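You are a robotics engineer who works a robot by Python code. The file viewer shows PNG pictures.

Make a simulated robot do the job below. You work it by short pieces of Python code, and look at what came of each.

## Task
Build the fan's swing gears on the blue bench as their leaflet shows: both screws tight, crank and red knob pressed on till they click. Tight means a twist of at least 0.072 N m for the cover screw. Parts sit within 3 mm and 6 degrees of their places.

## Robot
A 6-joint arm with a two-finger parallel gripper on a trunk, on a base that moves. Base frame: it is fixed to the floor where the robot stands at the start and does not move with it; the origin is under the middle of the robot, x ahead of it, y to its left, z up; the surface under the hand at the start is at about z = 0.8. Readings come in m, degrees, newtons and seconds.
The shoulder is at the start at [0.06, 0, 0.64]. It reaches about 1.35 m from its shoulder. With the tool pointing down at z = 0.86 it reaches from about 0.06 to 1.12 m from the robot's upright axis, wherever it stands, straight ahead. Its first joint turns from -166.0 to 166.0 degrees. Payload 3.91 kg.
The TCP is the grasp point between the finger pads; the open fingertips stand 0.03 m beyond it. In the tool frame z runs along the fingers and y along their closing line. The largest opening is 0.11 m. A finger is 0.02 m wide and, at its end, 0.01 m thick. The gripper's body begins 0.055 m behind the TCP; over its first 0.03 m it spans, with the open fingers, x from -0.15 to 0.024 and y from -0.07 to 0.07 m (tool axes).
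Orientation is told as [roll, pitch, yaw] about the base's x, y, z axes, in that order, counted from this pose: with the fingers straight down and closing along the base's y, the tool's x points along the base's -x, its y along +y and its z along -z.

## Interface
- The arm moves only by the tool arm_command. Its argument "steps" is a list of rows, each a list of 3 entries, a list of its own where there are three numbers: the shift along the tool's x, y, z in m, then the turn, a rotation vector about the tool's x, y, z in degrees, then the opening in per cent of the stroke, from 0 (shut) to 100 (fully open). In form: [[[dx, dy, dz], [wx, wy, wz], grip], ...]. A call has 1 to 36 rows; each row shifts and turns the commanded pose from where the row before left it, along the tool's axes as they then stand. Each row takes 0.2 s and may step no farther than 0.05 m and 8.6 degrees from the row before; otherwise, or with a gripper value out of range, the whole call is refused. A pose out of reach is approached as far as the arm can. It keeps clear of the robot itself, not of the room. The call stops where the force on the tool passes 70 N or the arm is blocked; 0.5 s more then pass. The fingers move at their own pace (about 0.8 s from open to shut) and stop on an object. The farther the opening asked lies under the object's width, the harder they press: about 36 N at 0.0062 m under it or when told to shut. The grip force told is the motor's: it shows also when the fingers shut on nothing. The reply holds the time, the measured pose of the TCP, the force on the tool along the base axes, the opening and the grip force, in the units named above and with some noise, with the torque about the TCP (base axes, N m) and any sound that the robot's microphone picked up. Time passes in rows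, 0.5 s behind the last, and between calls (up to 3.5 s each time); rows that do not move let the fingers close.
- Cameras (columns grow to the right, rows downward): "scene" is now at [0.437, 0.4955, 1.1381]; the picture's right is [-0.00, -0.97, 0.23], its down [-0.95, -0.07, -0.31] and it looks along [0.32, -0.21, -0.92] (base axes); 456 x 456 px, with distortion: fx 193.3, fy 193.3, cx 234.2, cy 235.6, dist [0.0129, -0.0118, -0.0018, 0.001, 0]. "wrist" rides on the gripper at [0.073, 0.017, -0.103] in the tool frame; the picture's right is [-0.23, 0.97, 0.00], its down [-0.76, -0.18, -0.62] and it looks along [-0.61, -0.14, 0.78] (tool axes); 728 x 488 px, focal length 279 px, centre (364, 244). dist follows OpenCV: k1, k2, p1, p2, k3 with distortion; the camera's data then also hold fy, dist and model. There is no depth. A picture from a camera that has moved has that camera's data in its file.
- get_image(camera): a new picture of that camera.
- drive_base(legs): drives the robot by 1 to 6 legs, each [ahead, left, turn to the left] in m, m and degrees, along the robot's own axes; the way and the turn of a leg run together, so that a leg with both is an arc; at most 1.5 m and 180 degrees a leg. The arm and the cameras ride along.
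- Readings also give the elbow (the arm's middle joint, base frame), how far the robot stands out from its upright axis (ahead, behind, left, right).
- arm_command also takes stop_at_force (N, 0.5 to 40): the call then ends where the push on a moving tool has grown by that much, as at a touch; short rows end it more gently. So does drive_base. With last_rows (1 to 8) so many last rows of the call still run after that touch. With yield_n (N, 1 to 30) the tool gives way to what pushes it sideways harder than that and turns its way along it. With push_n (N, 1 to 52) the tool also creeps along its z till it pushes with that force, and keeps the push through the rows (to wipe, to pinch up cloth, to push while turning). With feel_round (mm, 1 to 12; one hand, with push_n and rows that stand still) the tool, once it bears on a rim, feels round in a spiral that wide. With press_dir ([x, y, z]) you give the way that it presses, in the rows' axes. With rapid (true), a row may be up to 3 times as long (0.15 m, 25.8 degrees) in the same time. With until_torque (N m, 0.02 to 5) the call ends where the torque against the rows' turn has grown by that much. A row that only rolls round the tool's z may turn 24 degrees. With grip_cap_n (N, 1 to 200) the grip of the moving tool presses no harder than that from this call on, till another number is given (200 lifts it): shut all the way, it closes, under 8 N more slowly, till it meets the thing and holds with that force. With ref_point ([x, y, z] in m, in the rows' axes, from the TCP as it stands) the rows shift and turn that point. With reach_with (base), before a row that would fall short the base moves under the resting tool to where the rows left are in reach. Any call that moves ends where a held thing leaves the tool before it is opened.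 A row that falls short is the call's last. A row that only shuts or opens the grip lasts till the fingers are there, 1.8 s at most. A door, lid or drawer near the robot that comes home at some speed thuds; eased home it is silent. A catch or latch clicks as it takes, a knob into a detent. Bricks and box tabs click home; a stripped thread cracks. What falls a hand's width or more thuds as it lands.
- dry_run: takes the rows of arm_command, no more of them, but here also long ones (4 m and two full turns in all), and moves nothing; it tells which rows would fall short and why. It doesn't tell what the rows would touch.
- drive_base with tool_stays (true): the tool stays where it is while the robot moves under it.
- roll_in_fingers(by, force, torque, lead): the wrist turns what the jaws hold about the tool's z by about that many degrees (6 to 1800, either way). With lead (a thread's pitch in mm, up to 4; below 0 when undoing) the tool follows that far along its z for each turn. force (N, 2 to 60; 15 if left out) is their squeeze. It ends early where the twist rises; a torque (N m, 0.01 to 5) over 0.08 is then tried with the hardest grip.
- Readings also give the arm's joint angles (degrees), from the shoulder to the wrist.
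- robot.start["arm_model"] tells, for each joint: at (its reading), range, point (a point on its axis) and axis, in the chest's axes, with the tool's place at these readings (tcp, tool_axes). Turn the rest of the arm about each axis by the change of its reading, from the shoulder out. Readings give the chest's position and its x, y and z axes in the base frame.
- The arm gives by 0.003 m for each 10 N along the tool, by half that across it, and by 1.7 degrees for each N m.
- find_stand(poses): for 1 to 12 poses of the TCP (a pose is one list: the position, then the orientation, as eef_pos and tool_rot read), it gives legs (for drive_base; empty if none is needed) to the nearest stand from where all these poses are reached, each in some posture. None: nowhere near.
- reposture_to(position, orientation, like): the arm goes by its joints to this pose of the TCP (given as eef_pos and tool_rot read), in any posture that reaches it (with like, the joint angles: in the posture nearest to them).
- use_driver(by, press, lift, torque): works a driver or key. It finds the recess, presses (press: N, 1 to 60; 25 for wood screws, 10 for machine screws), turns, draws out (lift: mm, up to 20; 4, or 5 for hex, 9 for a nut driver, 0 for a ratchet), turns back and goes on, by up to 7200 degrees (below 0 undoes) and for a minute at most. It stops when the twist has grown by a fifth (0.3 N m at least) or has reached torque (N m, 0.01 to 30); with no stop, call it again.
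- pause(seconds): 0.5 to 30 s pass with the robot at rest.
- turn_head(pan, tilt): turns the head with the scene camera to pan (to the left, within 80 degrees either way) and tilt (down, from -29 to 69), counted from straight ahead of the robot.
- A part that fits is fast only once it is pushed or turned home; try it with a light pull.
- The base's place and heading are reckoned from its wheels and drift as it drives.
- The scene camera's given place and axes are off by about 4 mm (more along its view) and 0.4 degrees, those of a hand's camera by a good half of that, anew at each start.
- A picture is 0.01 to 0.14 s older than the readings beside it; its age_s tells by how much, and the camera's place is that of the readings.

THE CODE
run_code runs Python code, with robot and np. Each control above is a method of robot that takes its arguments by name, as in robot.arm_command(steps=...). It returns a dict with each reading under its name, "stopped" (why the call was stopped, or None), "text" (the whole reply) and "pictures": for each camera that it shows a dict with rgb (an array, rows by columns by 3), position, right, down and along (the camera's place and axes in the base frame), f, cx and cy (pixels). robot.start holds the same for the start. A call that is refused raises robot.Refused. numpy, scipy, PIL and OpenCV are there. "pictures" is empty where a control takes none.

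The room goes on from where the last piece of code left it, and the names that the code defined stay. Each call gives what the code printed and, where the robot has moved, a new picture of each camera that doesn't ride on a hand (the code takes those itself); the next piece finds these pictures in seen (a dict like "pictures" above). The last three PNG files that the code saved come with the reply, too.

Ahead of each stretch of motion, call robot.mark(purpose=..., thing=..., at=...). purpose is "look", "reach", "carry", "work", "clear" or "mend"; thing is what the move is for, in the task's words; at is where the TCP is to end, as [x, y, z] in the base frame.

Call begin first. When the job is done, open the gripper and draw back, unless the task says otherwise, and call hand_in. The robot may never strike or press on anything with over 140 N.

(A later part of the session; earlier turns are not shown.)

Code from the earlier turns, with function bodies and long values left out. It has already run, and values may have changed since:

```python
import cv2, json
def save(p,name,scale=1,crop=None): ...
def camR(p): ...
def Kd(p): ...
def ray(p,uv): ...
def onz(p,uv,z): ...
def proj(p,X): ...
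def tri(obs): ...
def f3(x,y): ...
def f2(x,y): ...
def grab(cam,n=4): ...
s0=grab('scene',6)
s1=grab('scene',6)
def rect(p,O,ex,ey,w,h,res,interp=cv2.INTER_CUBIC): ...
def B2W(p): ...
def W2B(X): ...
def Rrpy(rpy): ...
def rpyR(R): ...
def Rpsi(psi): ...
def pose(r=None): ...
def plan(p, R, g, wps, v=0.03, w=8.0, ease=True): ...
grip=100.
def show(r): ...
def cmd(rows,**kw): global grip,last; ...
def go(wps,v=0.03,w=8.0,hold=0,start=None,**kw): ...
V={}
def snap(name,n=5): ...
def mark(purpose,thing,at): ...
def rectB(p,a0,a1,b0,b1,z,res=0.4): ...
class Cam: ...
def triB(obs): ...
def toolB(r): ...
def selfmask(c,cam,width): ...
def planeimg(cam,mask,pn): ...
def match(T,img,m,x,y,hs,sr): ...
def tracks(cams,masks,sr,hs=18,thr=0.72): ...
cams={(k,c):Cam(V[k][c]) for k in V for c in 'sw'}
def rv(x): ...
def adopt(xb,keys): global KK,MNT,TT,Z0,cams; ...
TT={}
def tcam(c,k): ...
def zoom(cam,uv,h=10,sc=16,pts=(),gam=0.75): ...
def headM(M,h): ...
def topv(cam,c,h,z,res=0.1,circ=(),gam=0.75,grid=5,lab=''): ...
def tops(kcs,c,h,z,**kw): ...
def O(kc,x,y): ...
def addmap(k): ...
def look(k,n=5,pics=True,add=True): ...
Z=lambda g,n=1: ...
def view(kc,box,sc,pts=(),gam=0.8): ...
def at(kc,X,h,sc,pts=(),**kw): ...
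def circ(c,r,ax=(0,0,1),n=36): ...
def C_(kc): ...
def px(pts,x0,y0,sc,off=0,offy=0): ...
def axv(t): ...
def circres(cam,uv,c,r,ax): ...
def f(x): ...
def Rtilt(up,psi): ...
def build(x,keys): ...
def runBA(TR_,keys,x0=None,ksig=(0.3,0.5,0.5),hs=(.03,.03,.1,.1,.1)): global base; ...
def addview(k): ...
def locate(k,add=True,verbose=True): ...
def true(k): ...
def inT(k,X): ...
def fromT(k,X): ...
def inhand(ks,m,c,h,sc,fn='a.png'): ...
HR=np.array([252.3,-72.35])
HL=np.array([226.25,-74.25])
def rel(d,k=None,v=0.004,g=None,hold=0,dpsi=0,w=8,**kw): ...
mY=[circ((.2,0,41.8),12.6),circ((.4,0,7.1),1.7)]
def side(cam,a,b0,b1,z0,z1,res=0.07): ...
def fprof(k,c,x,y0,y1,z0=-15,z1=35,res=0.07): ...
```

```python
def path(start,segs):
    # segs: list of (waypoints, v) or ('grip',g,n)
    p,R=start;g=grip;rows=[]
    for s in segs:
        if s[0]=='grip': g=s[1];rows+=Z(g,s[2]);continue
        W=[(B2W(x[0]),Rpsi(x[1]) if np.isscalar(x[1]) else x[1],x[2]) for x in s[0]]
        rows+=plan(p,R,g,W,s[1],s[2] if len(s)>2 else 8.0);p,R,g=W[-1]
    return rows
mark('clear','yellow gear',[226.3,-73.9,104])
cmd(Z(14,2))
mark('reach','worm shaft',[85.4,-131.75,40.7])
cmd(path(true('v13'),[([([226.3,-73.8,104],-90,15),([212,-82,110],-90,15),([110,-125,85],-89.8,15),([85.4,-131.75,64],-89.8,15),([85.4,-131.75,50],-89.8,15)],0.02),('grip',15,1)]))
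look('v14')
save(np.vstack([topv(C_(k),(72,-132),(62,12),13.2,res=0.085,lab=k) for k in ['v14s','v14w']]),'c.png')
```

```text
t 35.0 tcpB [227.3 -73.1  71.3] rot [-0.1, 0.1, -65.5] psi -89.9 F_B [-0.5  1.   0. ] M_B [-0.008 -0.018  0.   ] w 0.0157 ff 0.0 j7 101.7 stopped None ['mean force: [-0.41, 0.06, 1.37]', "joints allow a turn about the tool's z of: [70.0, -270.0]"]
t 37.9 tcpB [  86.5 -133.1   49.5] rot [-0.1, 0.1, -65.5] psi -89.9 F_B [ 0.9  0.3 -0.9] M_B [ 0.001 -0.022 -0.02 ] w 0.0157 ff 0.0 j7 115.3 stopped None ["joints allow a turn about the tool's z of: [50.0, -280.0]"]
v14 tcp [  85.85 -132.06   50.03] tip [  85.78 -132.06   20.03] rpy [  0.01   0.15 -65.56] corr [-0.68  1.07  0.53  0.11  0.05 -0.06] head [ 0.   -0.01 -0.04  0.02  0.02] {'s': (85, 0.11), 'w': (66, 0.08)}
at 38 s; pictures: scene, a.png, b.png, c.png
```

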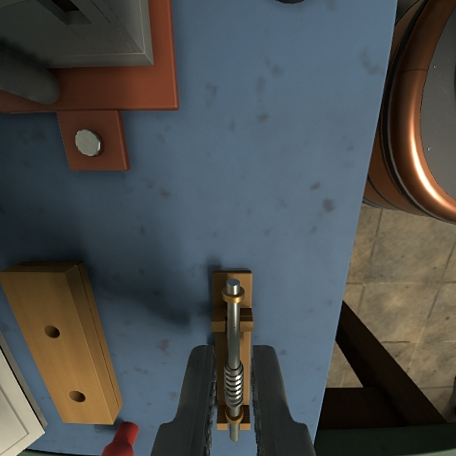

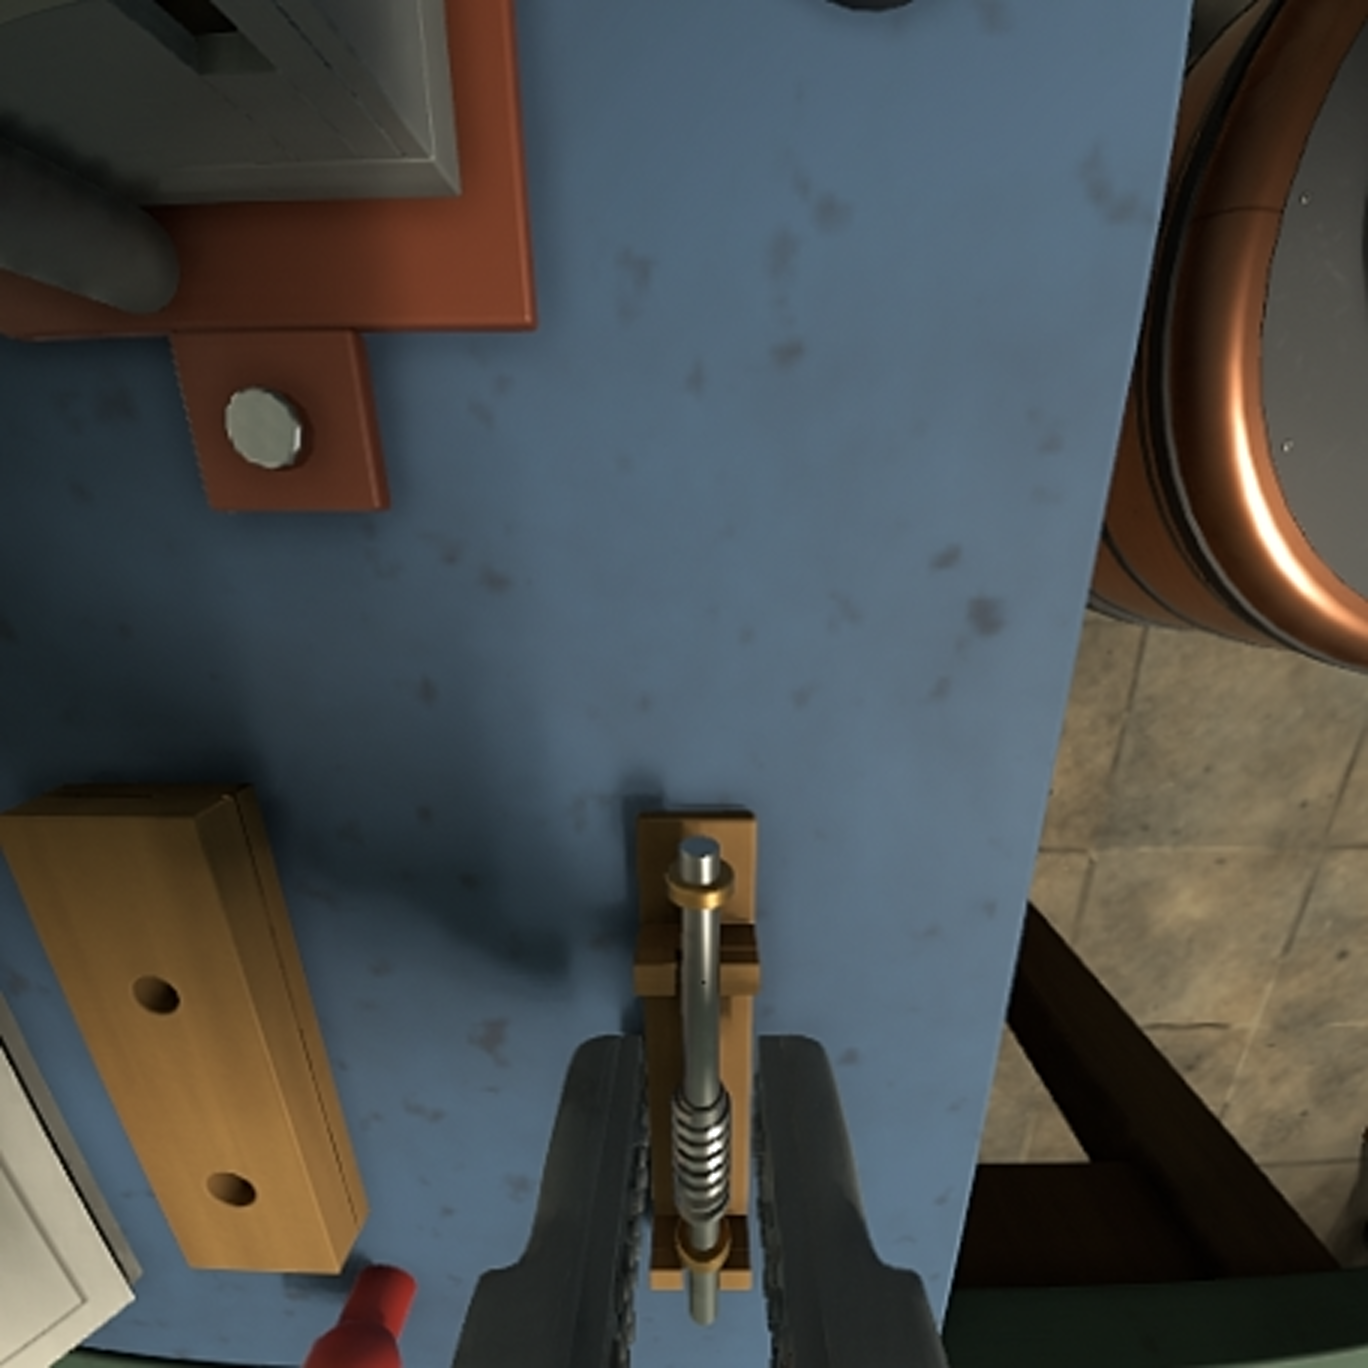

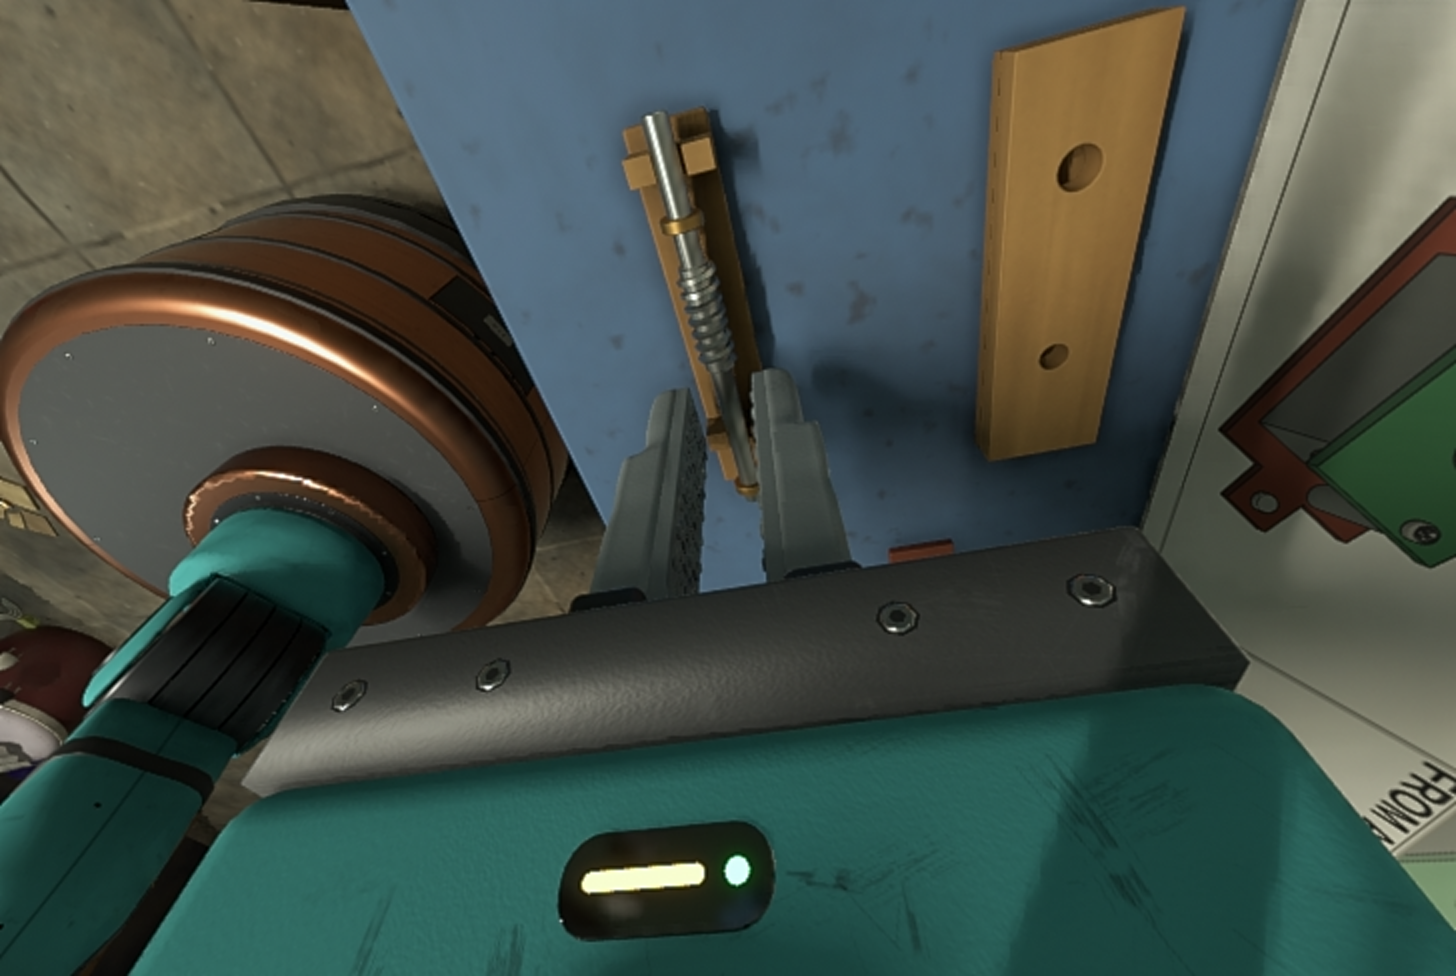

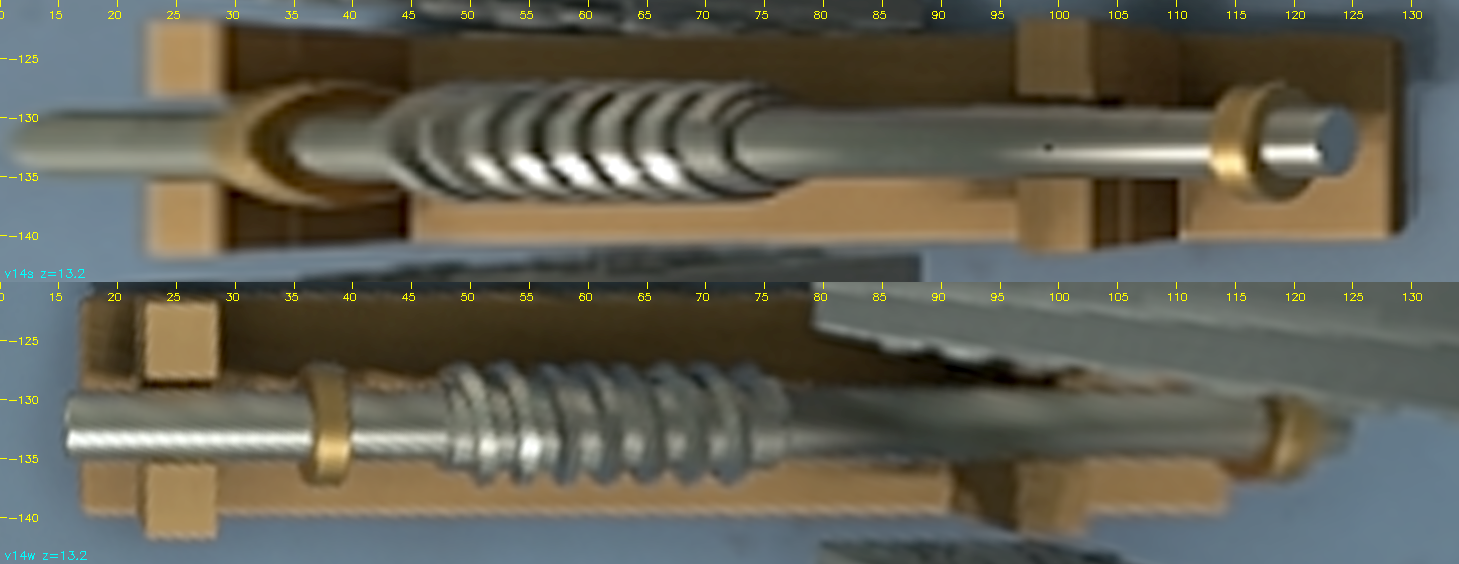

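```python
rel([-0.1,0,-9.4],'v14',v=0.0035,stop_at_force=5,hold=1)
look('v15',pics=False)
```

```text
t 39.3 tcpB [  86.  -132.9   38.5] rot [-0.1, 0.1, -65.5] psi -89.9 F_B [-0.8  0.2  0. ] M_B [0.013 0.005 0.01 ] w 0.0157 ff 0.1 j7 115.4 stopped None ["joints allow a turn about the tool's z of: [50.0, -280.0]"]
v15 tcp [  85.61 -132.32   39.25] tip [  85.51 -132.32    9.25] rpy [ -0.     0.18 -65.54] corr [-0.38  0.57  0.75  0.1   0.08 -0.04] head [-0.   -0.   -0.04  0.02 -0.  ] {'s': (74, 0.1), 'w': (56, 0.07)}
at 39 s; pictures: scene
```

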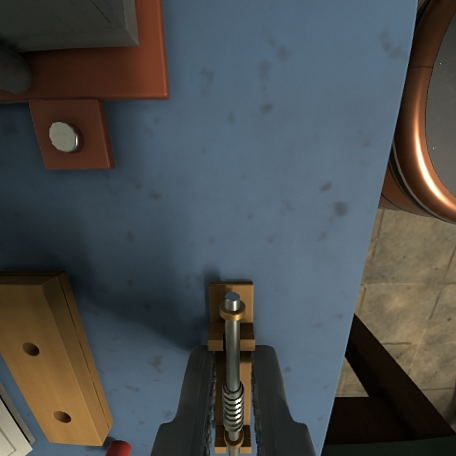

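```python
rows=plan(*true('v15'),grip,[(B2W(TT['v15'][0]+[0.1,0.2,1.3]),true('v15')[1],11)],0.01)
cmd(rows+Z(9,1)+Z(0,2))
look('v16',pics=False,add=False)
save(np.vstack([topv(C_(k),(72,-132),(62,12),13.2,res=0.085,lab=k) for k in ['v16s','v16w']]),'c.png')
```

```text
t 40.5 tcpB [  84.3 -131.8   42.3] rot [-0.2, 0.1, -65.5] psi -89.9 F_B [-0.4 -0.   0.2] M_B [-0.021 -0.023  0.02 ] w 0.0047 ff 22.1 j7 115.4 stopped None ['mean force: [-0.14, -0.09, 0.31]', "joints allow a turn about the tool's z of: [50.0, -280.0]"]
v16 tcp [  85.3  -131.62   40.7 ] tip [  85.25 -131.72   10.7 ] rpy [ -0.19   0.09 -65.55] corr [ 1.02  0.17 -1.6   0.01 -0.01 -0.05] head [ 0.01 -0.01 -0.04  0.01  0.  ] {'s': (91, 0.1), 'w': (64, 0.07)}
at 41 s; pictures: scene, c.png
```

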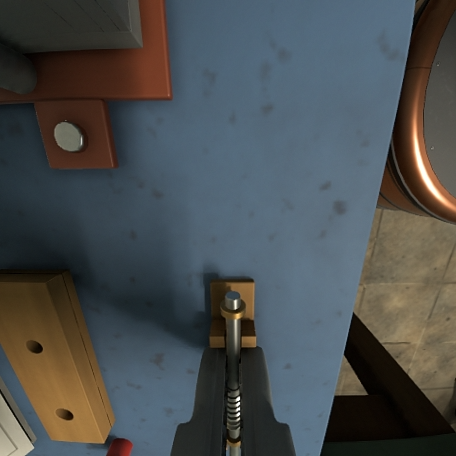

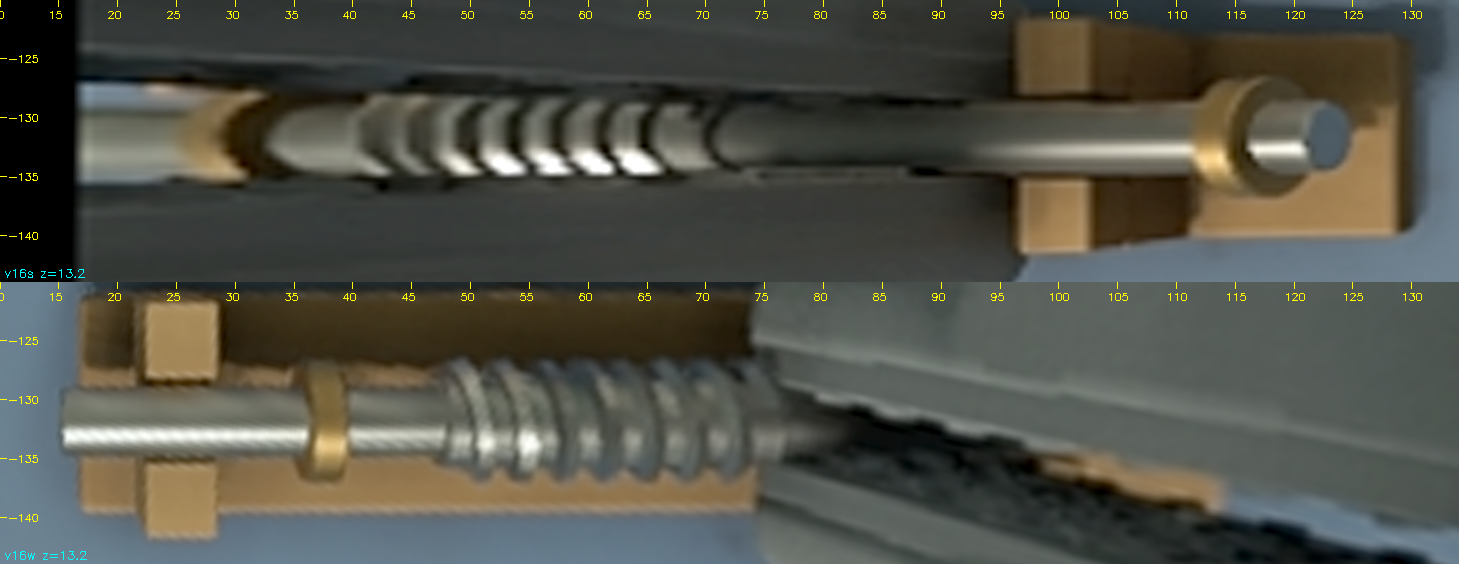

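```python
def wormM(cen,d):
    d=np.array(d,float)/np.linalg.norm(d);cen=np.array(cen,float)
    return [np.vstack([circ(cen+d*s,5,d,24) for s in (-41.5,-38.8,38.8,41.5)]),np.vstack([circ(cen+d*s,2.8,d,16) for s in (-61.8,46.1)])]
mS=[inT('v16',P) for P in wormM((77,-131.7,13.3),(1,0.002,0))]
mark('carry','worm shaft',[250.6,-93.25,65.6])
p=TT['v16'][0]
cmd(path(true('v16'),[([(p+[0,0,16],-89.9,0),(p+[25,2,34],-89.9,0),([235,-108,78],-89.85,0),([250.6,-96,77],-89.8,0),([250.6,-93.25,74],-89.8,0)],0.016),('grip',0,1)]))
look('v17',pics=False)
def wv(ks,m,fn='c.png'): save(np.hstack([at(k+c,fromT(k,(20 if c=='w' else 4,0,27)),(34,102),5,[fromT(k,P) for P in m]) for k in ks for c in 'ws']),fn)
wv(['v16','v17'],mS)
print(fromT('v17',inT('v16',[[77-37,-131.77,13.3],[77,-131.7,13.3],[77+37,-131.63,13.3]])))
```

```text
t 43.8 tcpB [250.7 -93.7  75.9] rot [0.3, 0.0, -65.5] psi -89.9 F_B [-0.1 -0.3 -0.4] M_B [-0.003 -0.031  0.   ] w 0.0047 ff 22.3 j7 100.0 stopped None ["joints allow a turn about the tool's z of: [70.0, -270.0]"]
v17 tcp [250.45 -93.73  75.74] tip [250.42 -93.66  45.74] rpy [  0.13   0.05 -65.51] corr [-0.22 -0.   -0.16 -0.17  0.05 -0.01] head [ 0.   -0.01 -0.08 -0.02 -0.05] {'s': (90, 0.09), 'w': (68, 0.07)}
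[[205.167  -93.7531  48.3052]
 [242.1669 -93.6607  48.3322]
 [279.1669 -93.5682  48.3593]]
at 44 s; pictures: scene, c.png
```

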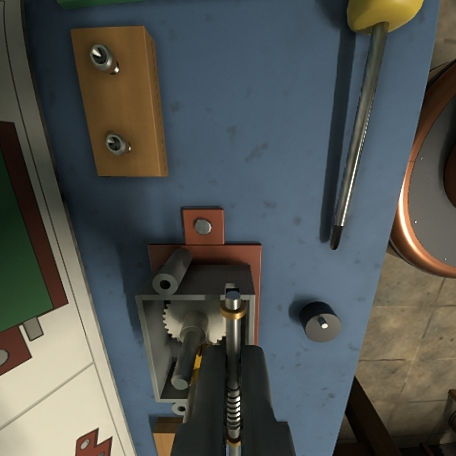

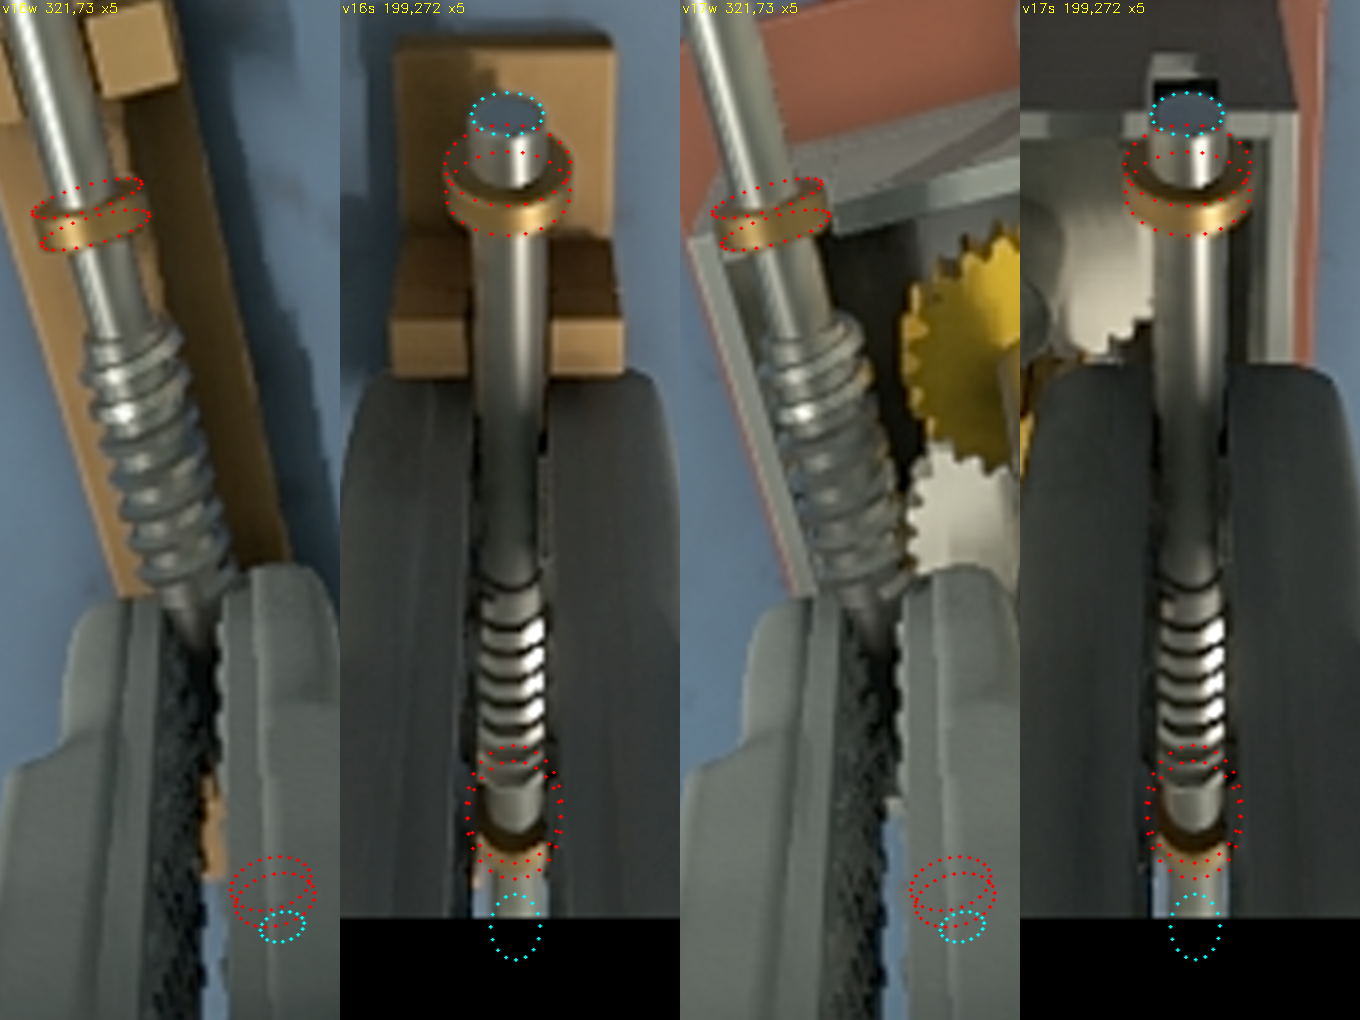

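```python
rel([0.2,0.4,-10.5],'v17',v=0.002,stop_at_force=3)
look('v18',pics=False)
wv(['v17','v18'],mS)
print(fromT('v18',inT('v16',[[77-37,-131.77,13.3],[77,-131.7,13.3],[77+37,-131.63,13.3]])))
```

```text
t 45.8 tcpB [251.1 -92.6  65.7] rot [0.2, 0.0, -65.5] psi -89.9 F_B [ 0.9 -0.6  1.3] M_B [-0.08  -0.008  0.02 ] w 0.0047 ff 21.9 j7 100.0 stopped stopped in row 6: the force on the tool changed by as much as was asked; the commanded pose now lies on the row's line, as far along as the tool got ["joints allow a turn about the tool's z of: [70.0, -270.0]", "stopped in row 6: the force on the tool changed by as much as was asked; the commanded pose now lies on the row's line, as far along as the tool got"]
v18 tcp [251.41 -92.56  65.72] tip [251.43 -92.5   35.72] rpy [  0.12  -0.03 -65.5 ] corr [ 0.34  0.03  0.02 -0.08 -0.03 -0.  ] head [ 0.   -0.01 -0.07 -0.04 -0.07] {'s': (87, 0.12), 'w': (68, 0.09)}
[[206.1693 -92.5951  38.2257]
 [243.1691 -92.4986  38.3044]
 [280.169  -92.4021  38.3831]]
at 46 s; pictures: scene, c.png
```

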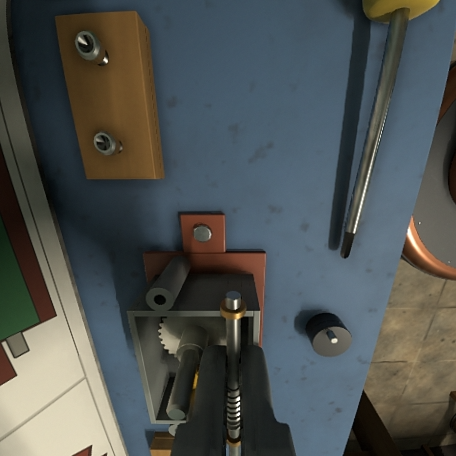

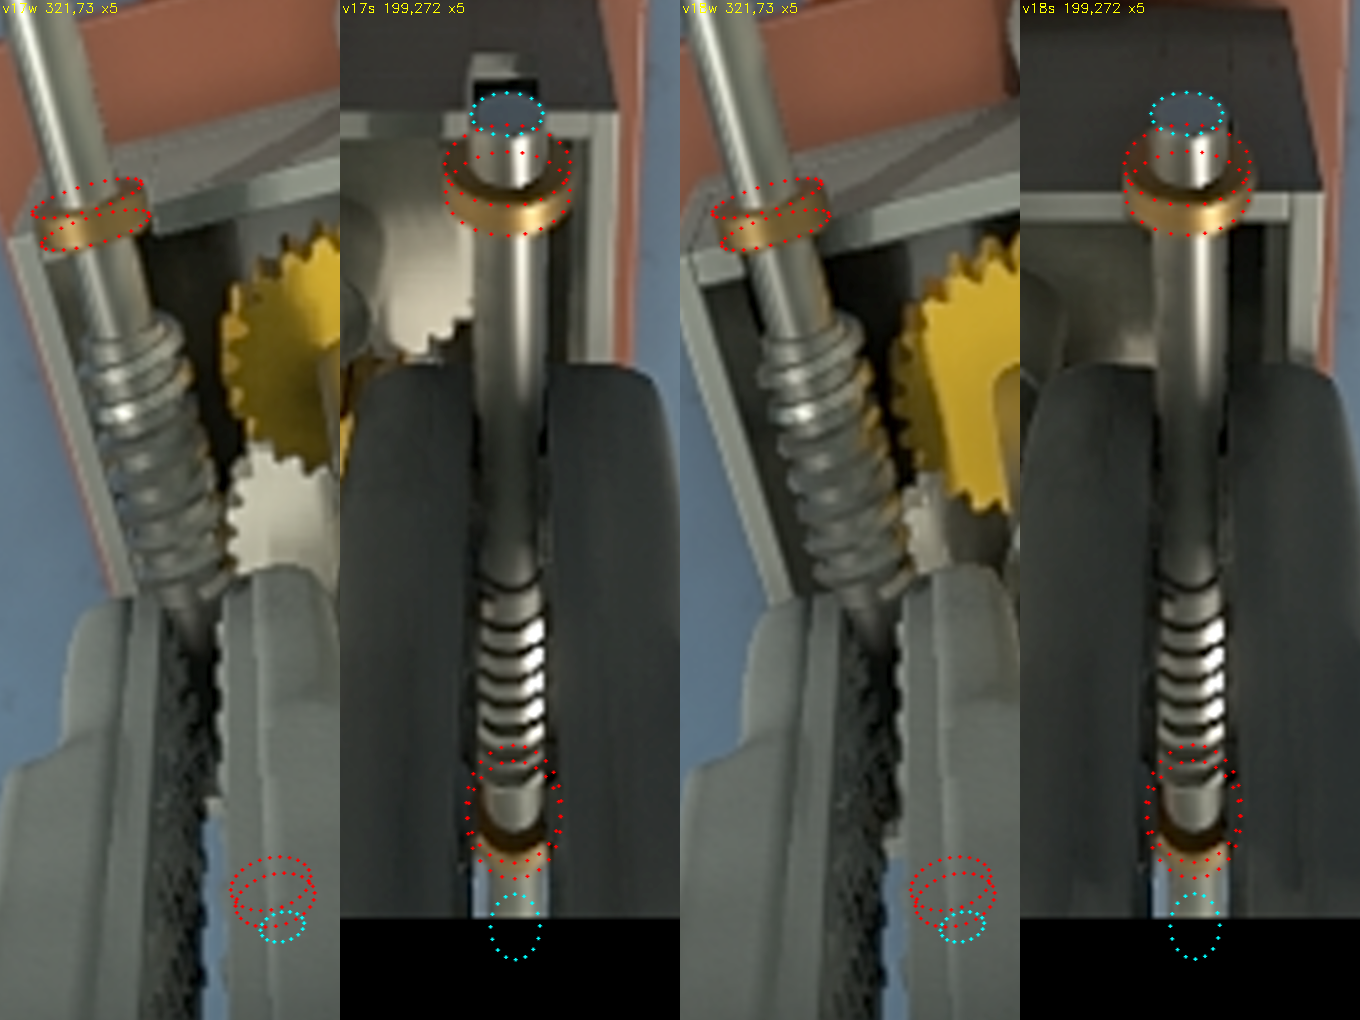

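```python
rows=plan(*true('v18'),grip,[(B2W(TT['v18'][0]+[-0.5,-0.6,0]),true('v18')[1],0)],0.01)
cmd(rows+Z(0,1)+Z(8.5,2))
look('v19')
m=[inT('v19',P) for P in wormM((242.35,-93.25,28.1),(1,0.004,0))]
wv(['v19'],m)
```

```text
t 46.6 tcpB [251.2 -92.2  66.1] rot [0.0, -0.1, -65.5] psi -89.9 F_B [ 1.  -1.   0.8] M_B [-0.005  0.013  0.03 ] w 0.0099 ff 0.6 j7 100.0 stopped None ['mean force: [-0.21, -0.66, 1.48]', "joints allow a turn about the tool's z of: [70.0, -270.0]"]
v19 tcp [250.74 -92.53  65.73] tip [250.79 -92.49  35.73] rpy [  0.06  -0.1  -65.47] corr [-0.5  -0.3  -0.37  0.06  0.    0.03] head [ 0.01 -0.01 -0.06 -0.04 -0.07] {'s': (83, 0.07), 'w': (72, 0.08)}
at 47 s; pictures: scene, a.png, b.png, c.png
```

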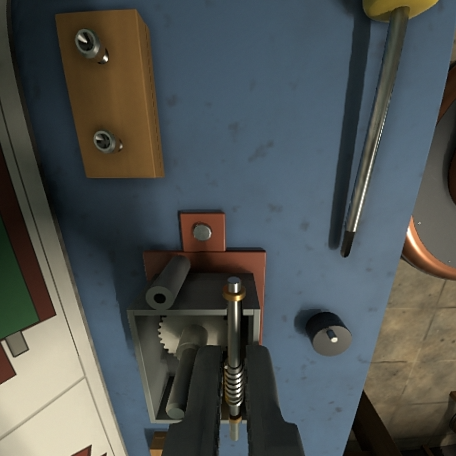

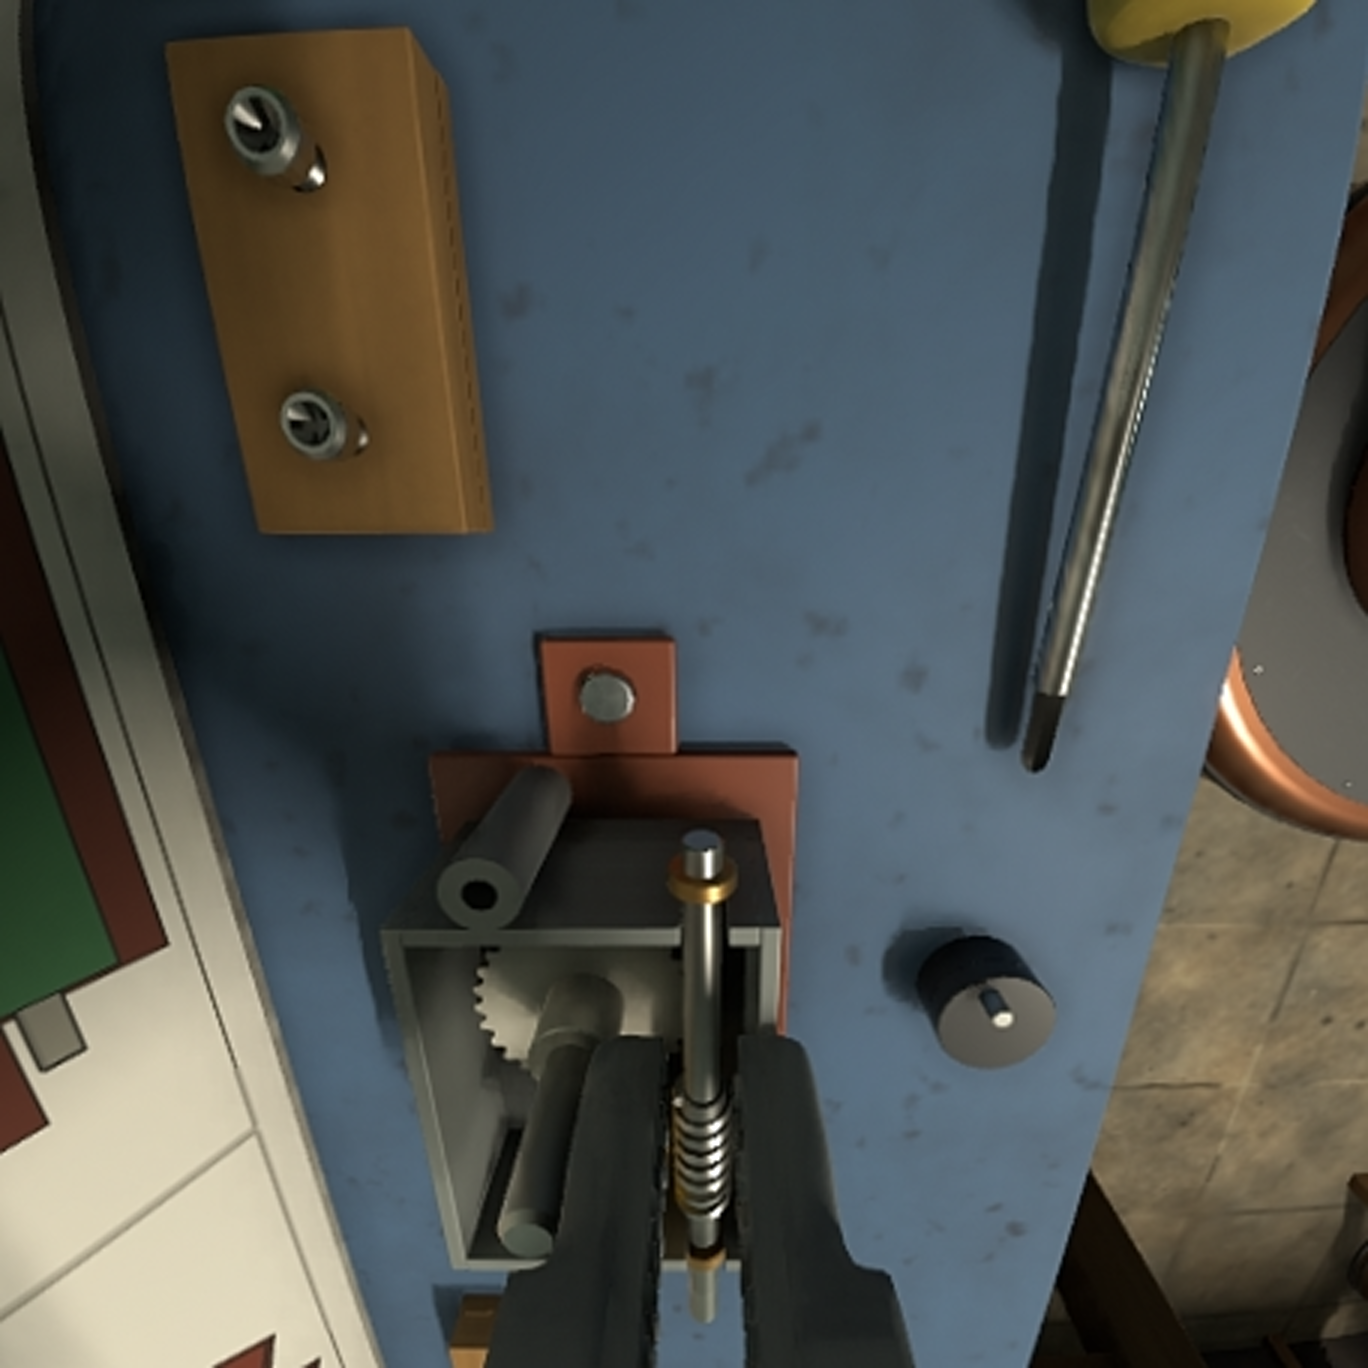

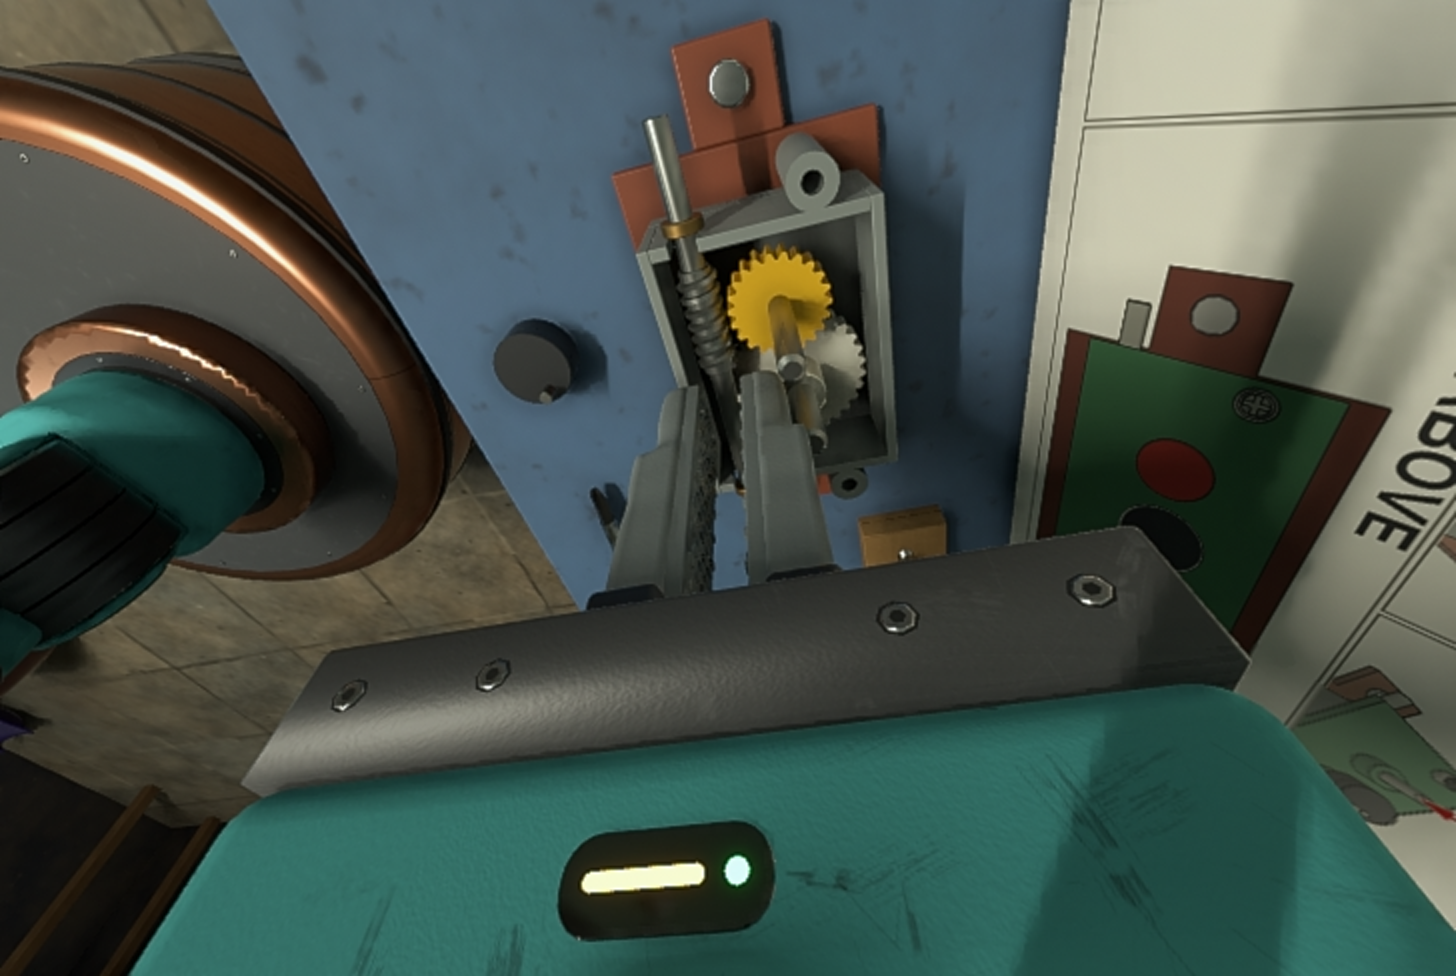

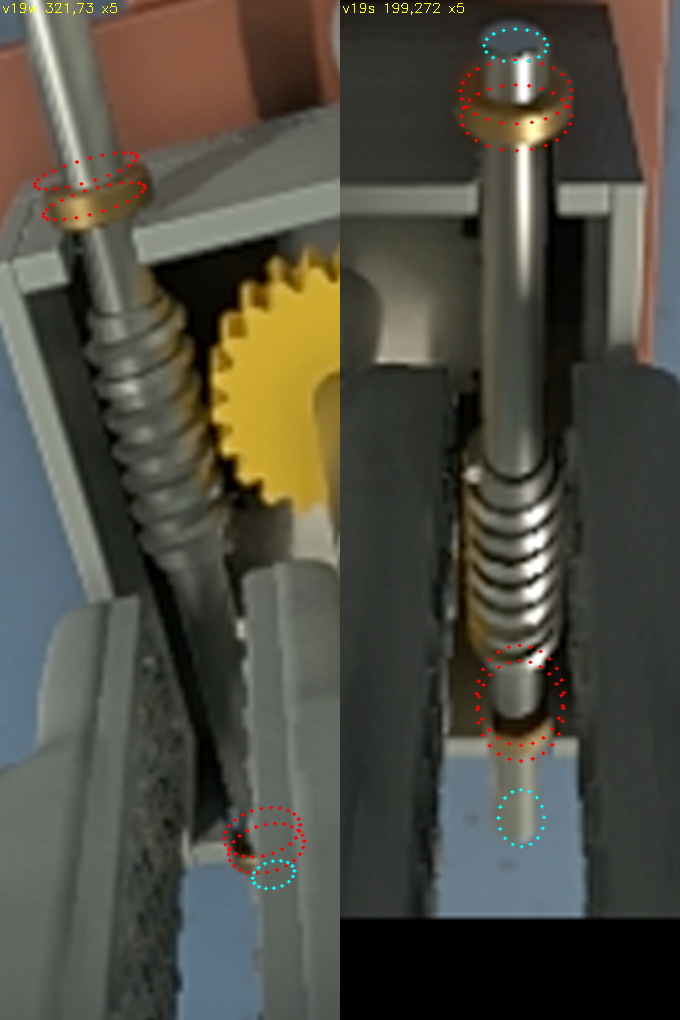

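```python
c0=Cam(s0);foot=c0.onz(f3(1021,506),-0.8);print(foot,c0.onz(f3(1041,489),foot[0],0))
print('cover',[c0.onz(f3(*u),3.5).round(1) for u in [(921,535),(976,518),(1041,618),(991,641)]],c0.onz(f3(981,561),11),c0.onz(f3(1000,588),11))
print('white top',triB([O('v19s',526,1232),O('v19w',816,440),O('v12s',683,945)]))
mark('clear','worm shaft',[250.7,-93.5,100])
rows=path(true('v19'),[([([250.7,-93.5,100],-90,8.5),([275,-93,108],-85,14),([385,-80,105],-55,24)],0.022),('grip',24,1)])
mark('reach','green cover',[428,-57,35])
cmd(rows)
look('v20')
```

```text
[514.5575 -18.2295  -0.8   ] [514.5575 -18.3986  20.9792]
cover [array([401.9, -18.9,   3.5]), array([459.4, -18.6,   3.5]), array([ 463.9, -112.9,    3.5]), array([ 409.6, -115.1,    3.5])] [432.4477 -56.4162  11.    ] [435.0635 -81.3261  11.    ]
white top (array([251.8 , -71.45,  56.14]), [(-0.1, -0.0), (-1.6, 0.3), (-1.8, 0.1)])
t 49.0 tcpB [385.8 -80.2 105.6] rot [0.2, 0.2, -30.5] psi -54.9 F_B [ 0.2 -0.7 -0.6] M_B [0.012 0.027 0.01 ] w 0.0257 ff 0.0 j7 52.4 stopped None ["joints allow a turn about the tool's z of: [120.0, -220.0]"]
v20 tcp [385.61 -80.37 104.9 ] tip [385.48 -80.33  74.9 ] rpy [  0.21   0.15 -30.55] corr [-0.2  -0.12 -0.7   0.03 -0.03 -0.05] head [ 0.01  0.01  0.03 -0.02  0.01] {'s': (70, 0.11), 'w': (70, 0.13)}
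at 49 s; pictures: scene, a.png, b.png
```

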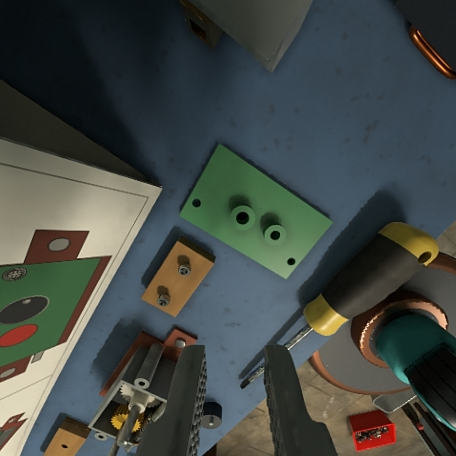

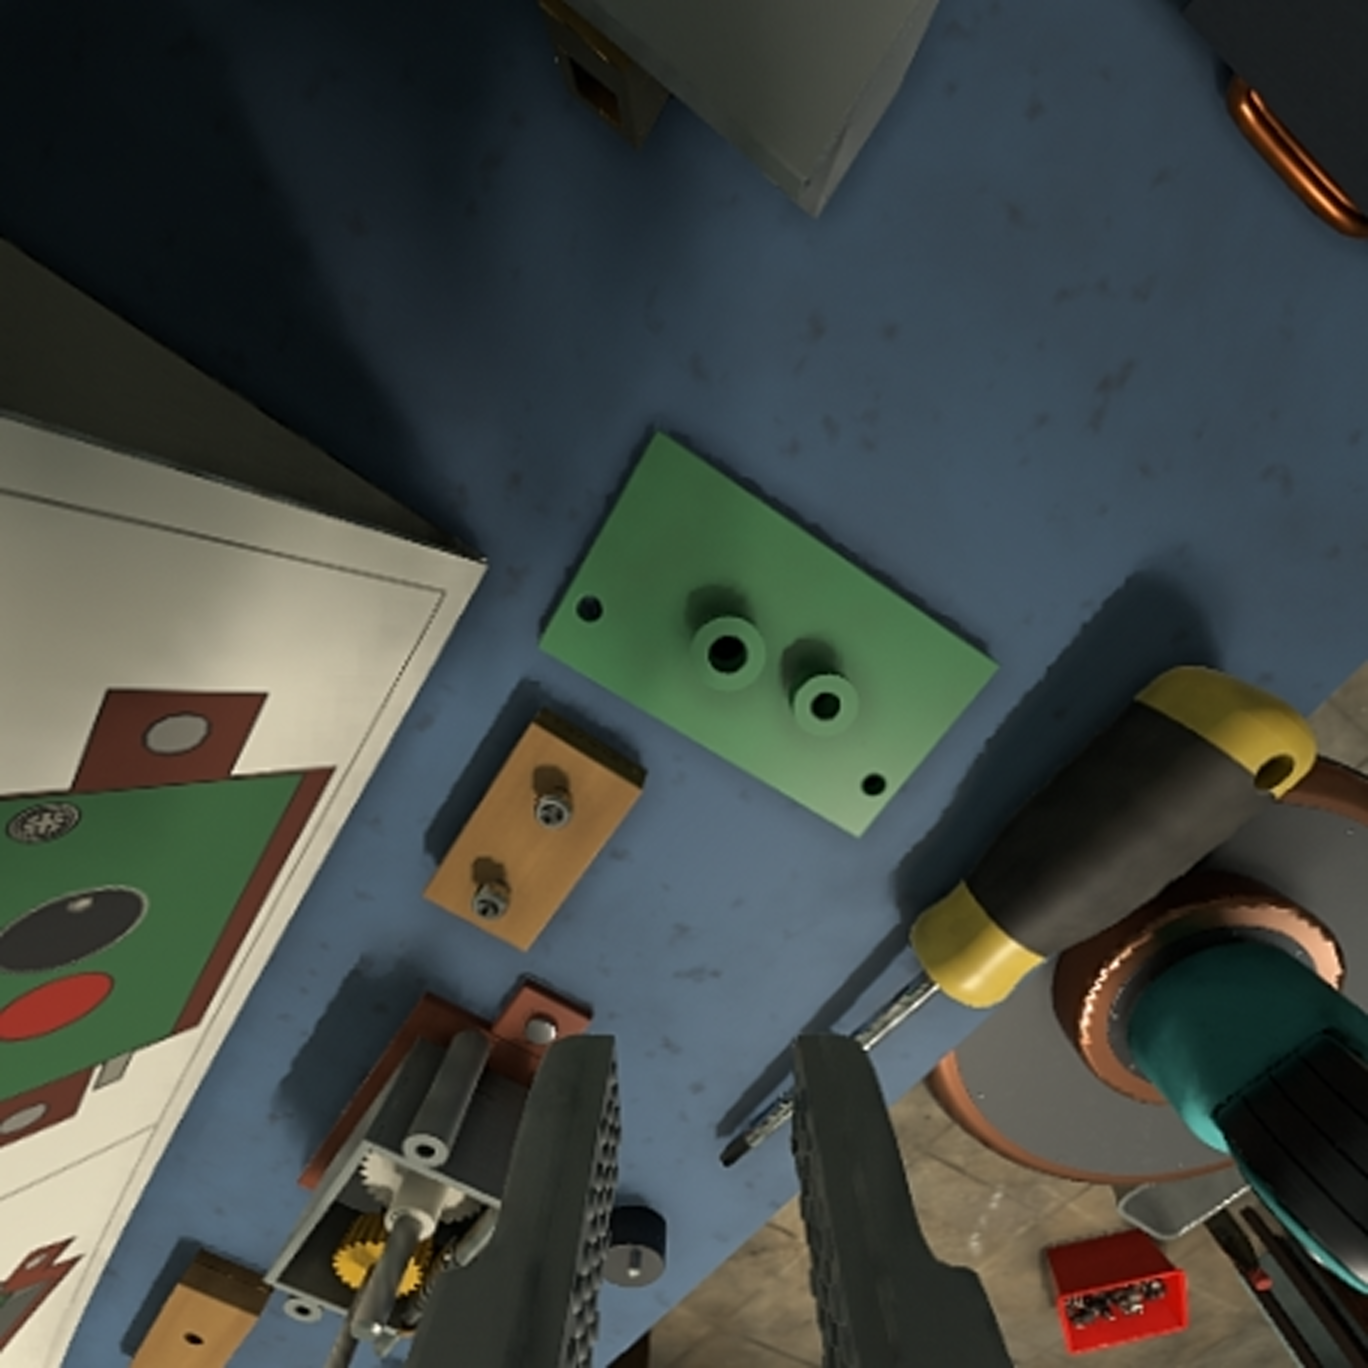

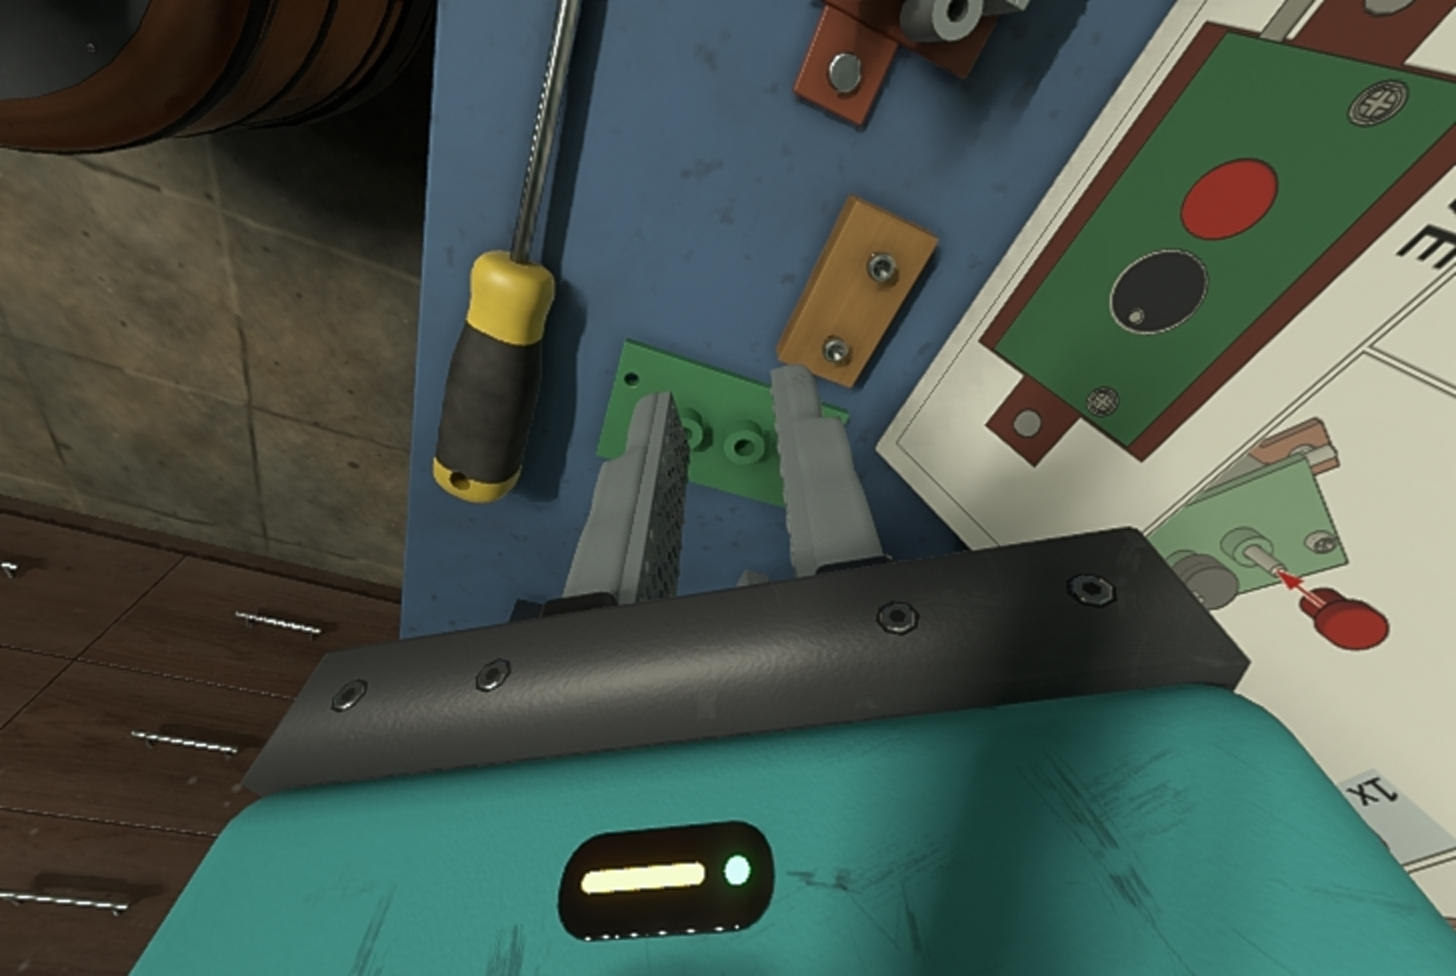

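```python
print('big',triB([O('v20s',727,653),O('v20w',744,446)]));print('hole',triB([O('v20s',873,784),O('v20w',631,378)]));print('corner',triB([O('v20s',859,838),O('v20w',625,342)]))
print('screw1',triB([O('v20s',487,904),O('v20w',882,268),O('v19s',308,422),O('v9s',519,453)]));print('screw2',triB([O('v20s',551,812),O('v20w',836,352),O('v19s',254,123),O('v9s',497,227)]))
print('bracket foot',C_('v20s').onz(f3(817,217),-0.8))
save(np.vstack([tops(['v20s','v20w'],(432,-68),(34,52),3.3,res=0.14),tops(['v20s','v20w'],(432,-68),(17,23),11.3,res=0.07)]),'a.png')
save(np.hstack([cv2.resize(s0['rgb'][115:185,315:375],None,fx=12,fy=12,interpolation=cv2.INTER_CUBIC),cv2.resize(s1['rgb'][165:235,290:350],None,fx=12,fy=12,interpolation=cv2.INTER_CUBIC)]),'b.png')
m=[circ((*HR,56.6),2.7),circ((*HL,65.6),1.7)]
save(np.hstack([at(k,(240,-73,55),(25,42),9,m) for k in ['v19w','v20s']]+[at('v19s',(252,-73,55),(25,42),9,m)]),'c.png')
```

```text
big (array([432.77, -53.59,  12.16]), [(0.0, 0.0), (0.0, -0.0)])
hole (array([ 424.68, -106.88,    3.37]), [(0.0, 0.0), (0.0, -0.0)])
corner (array([ 410.31, -113.46,    4.21]), [(-0.2, -0.0), (-0.2, 0.1)])
screw1 (array([346.33, -40.57,  18.31]), [(0.1, 0.1), (-0.1, 0.2), (0.7, 0.4), (-0.5, -0.0)])
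screw2 (array([378.38, -40.56,  18.89]), [(-0.1, 0.1), (-0.2, 0.3), (0.6, 0.5), (-0.3, 0.1)])
bracket foot [514.3928 -18.1227  -0.8   ]
at 49 s; pictures: a.png, b.png, c.png
```

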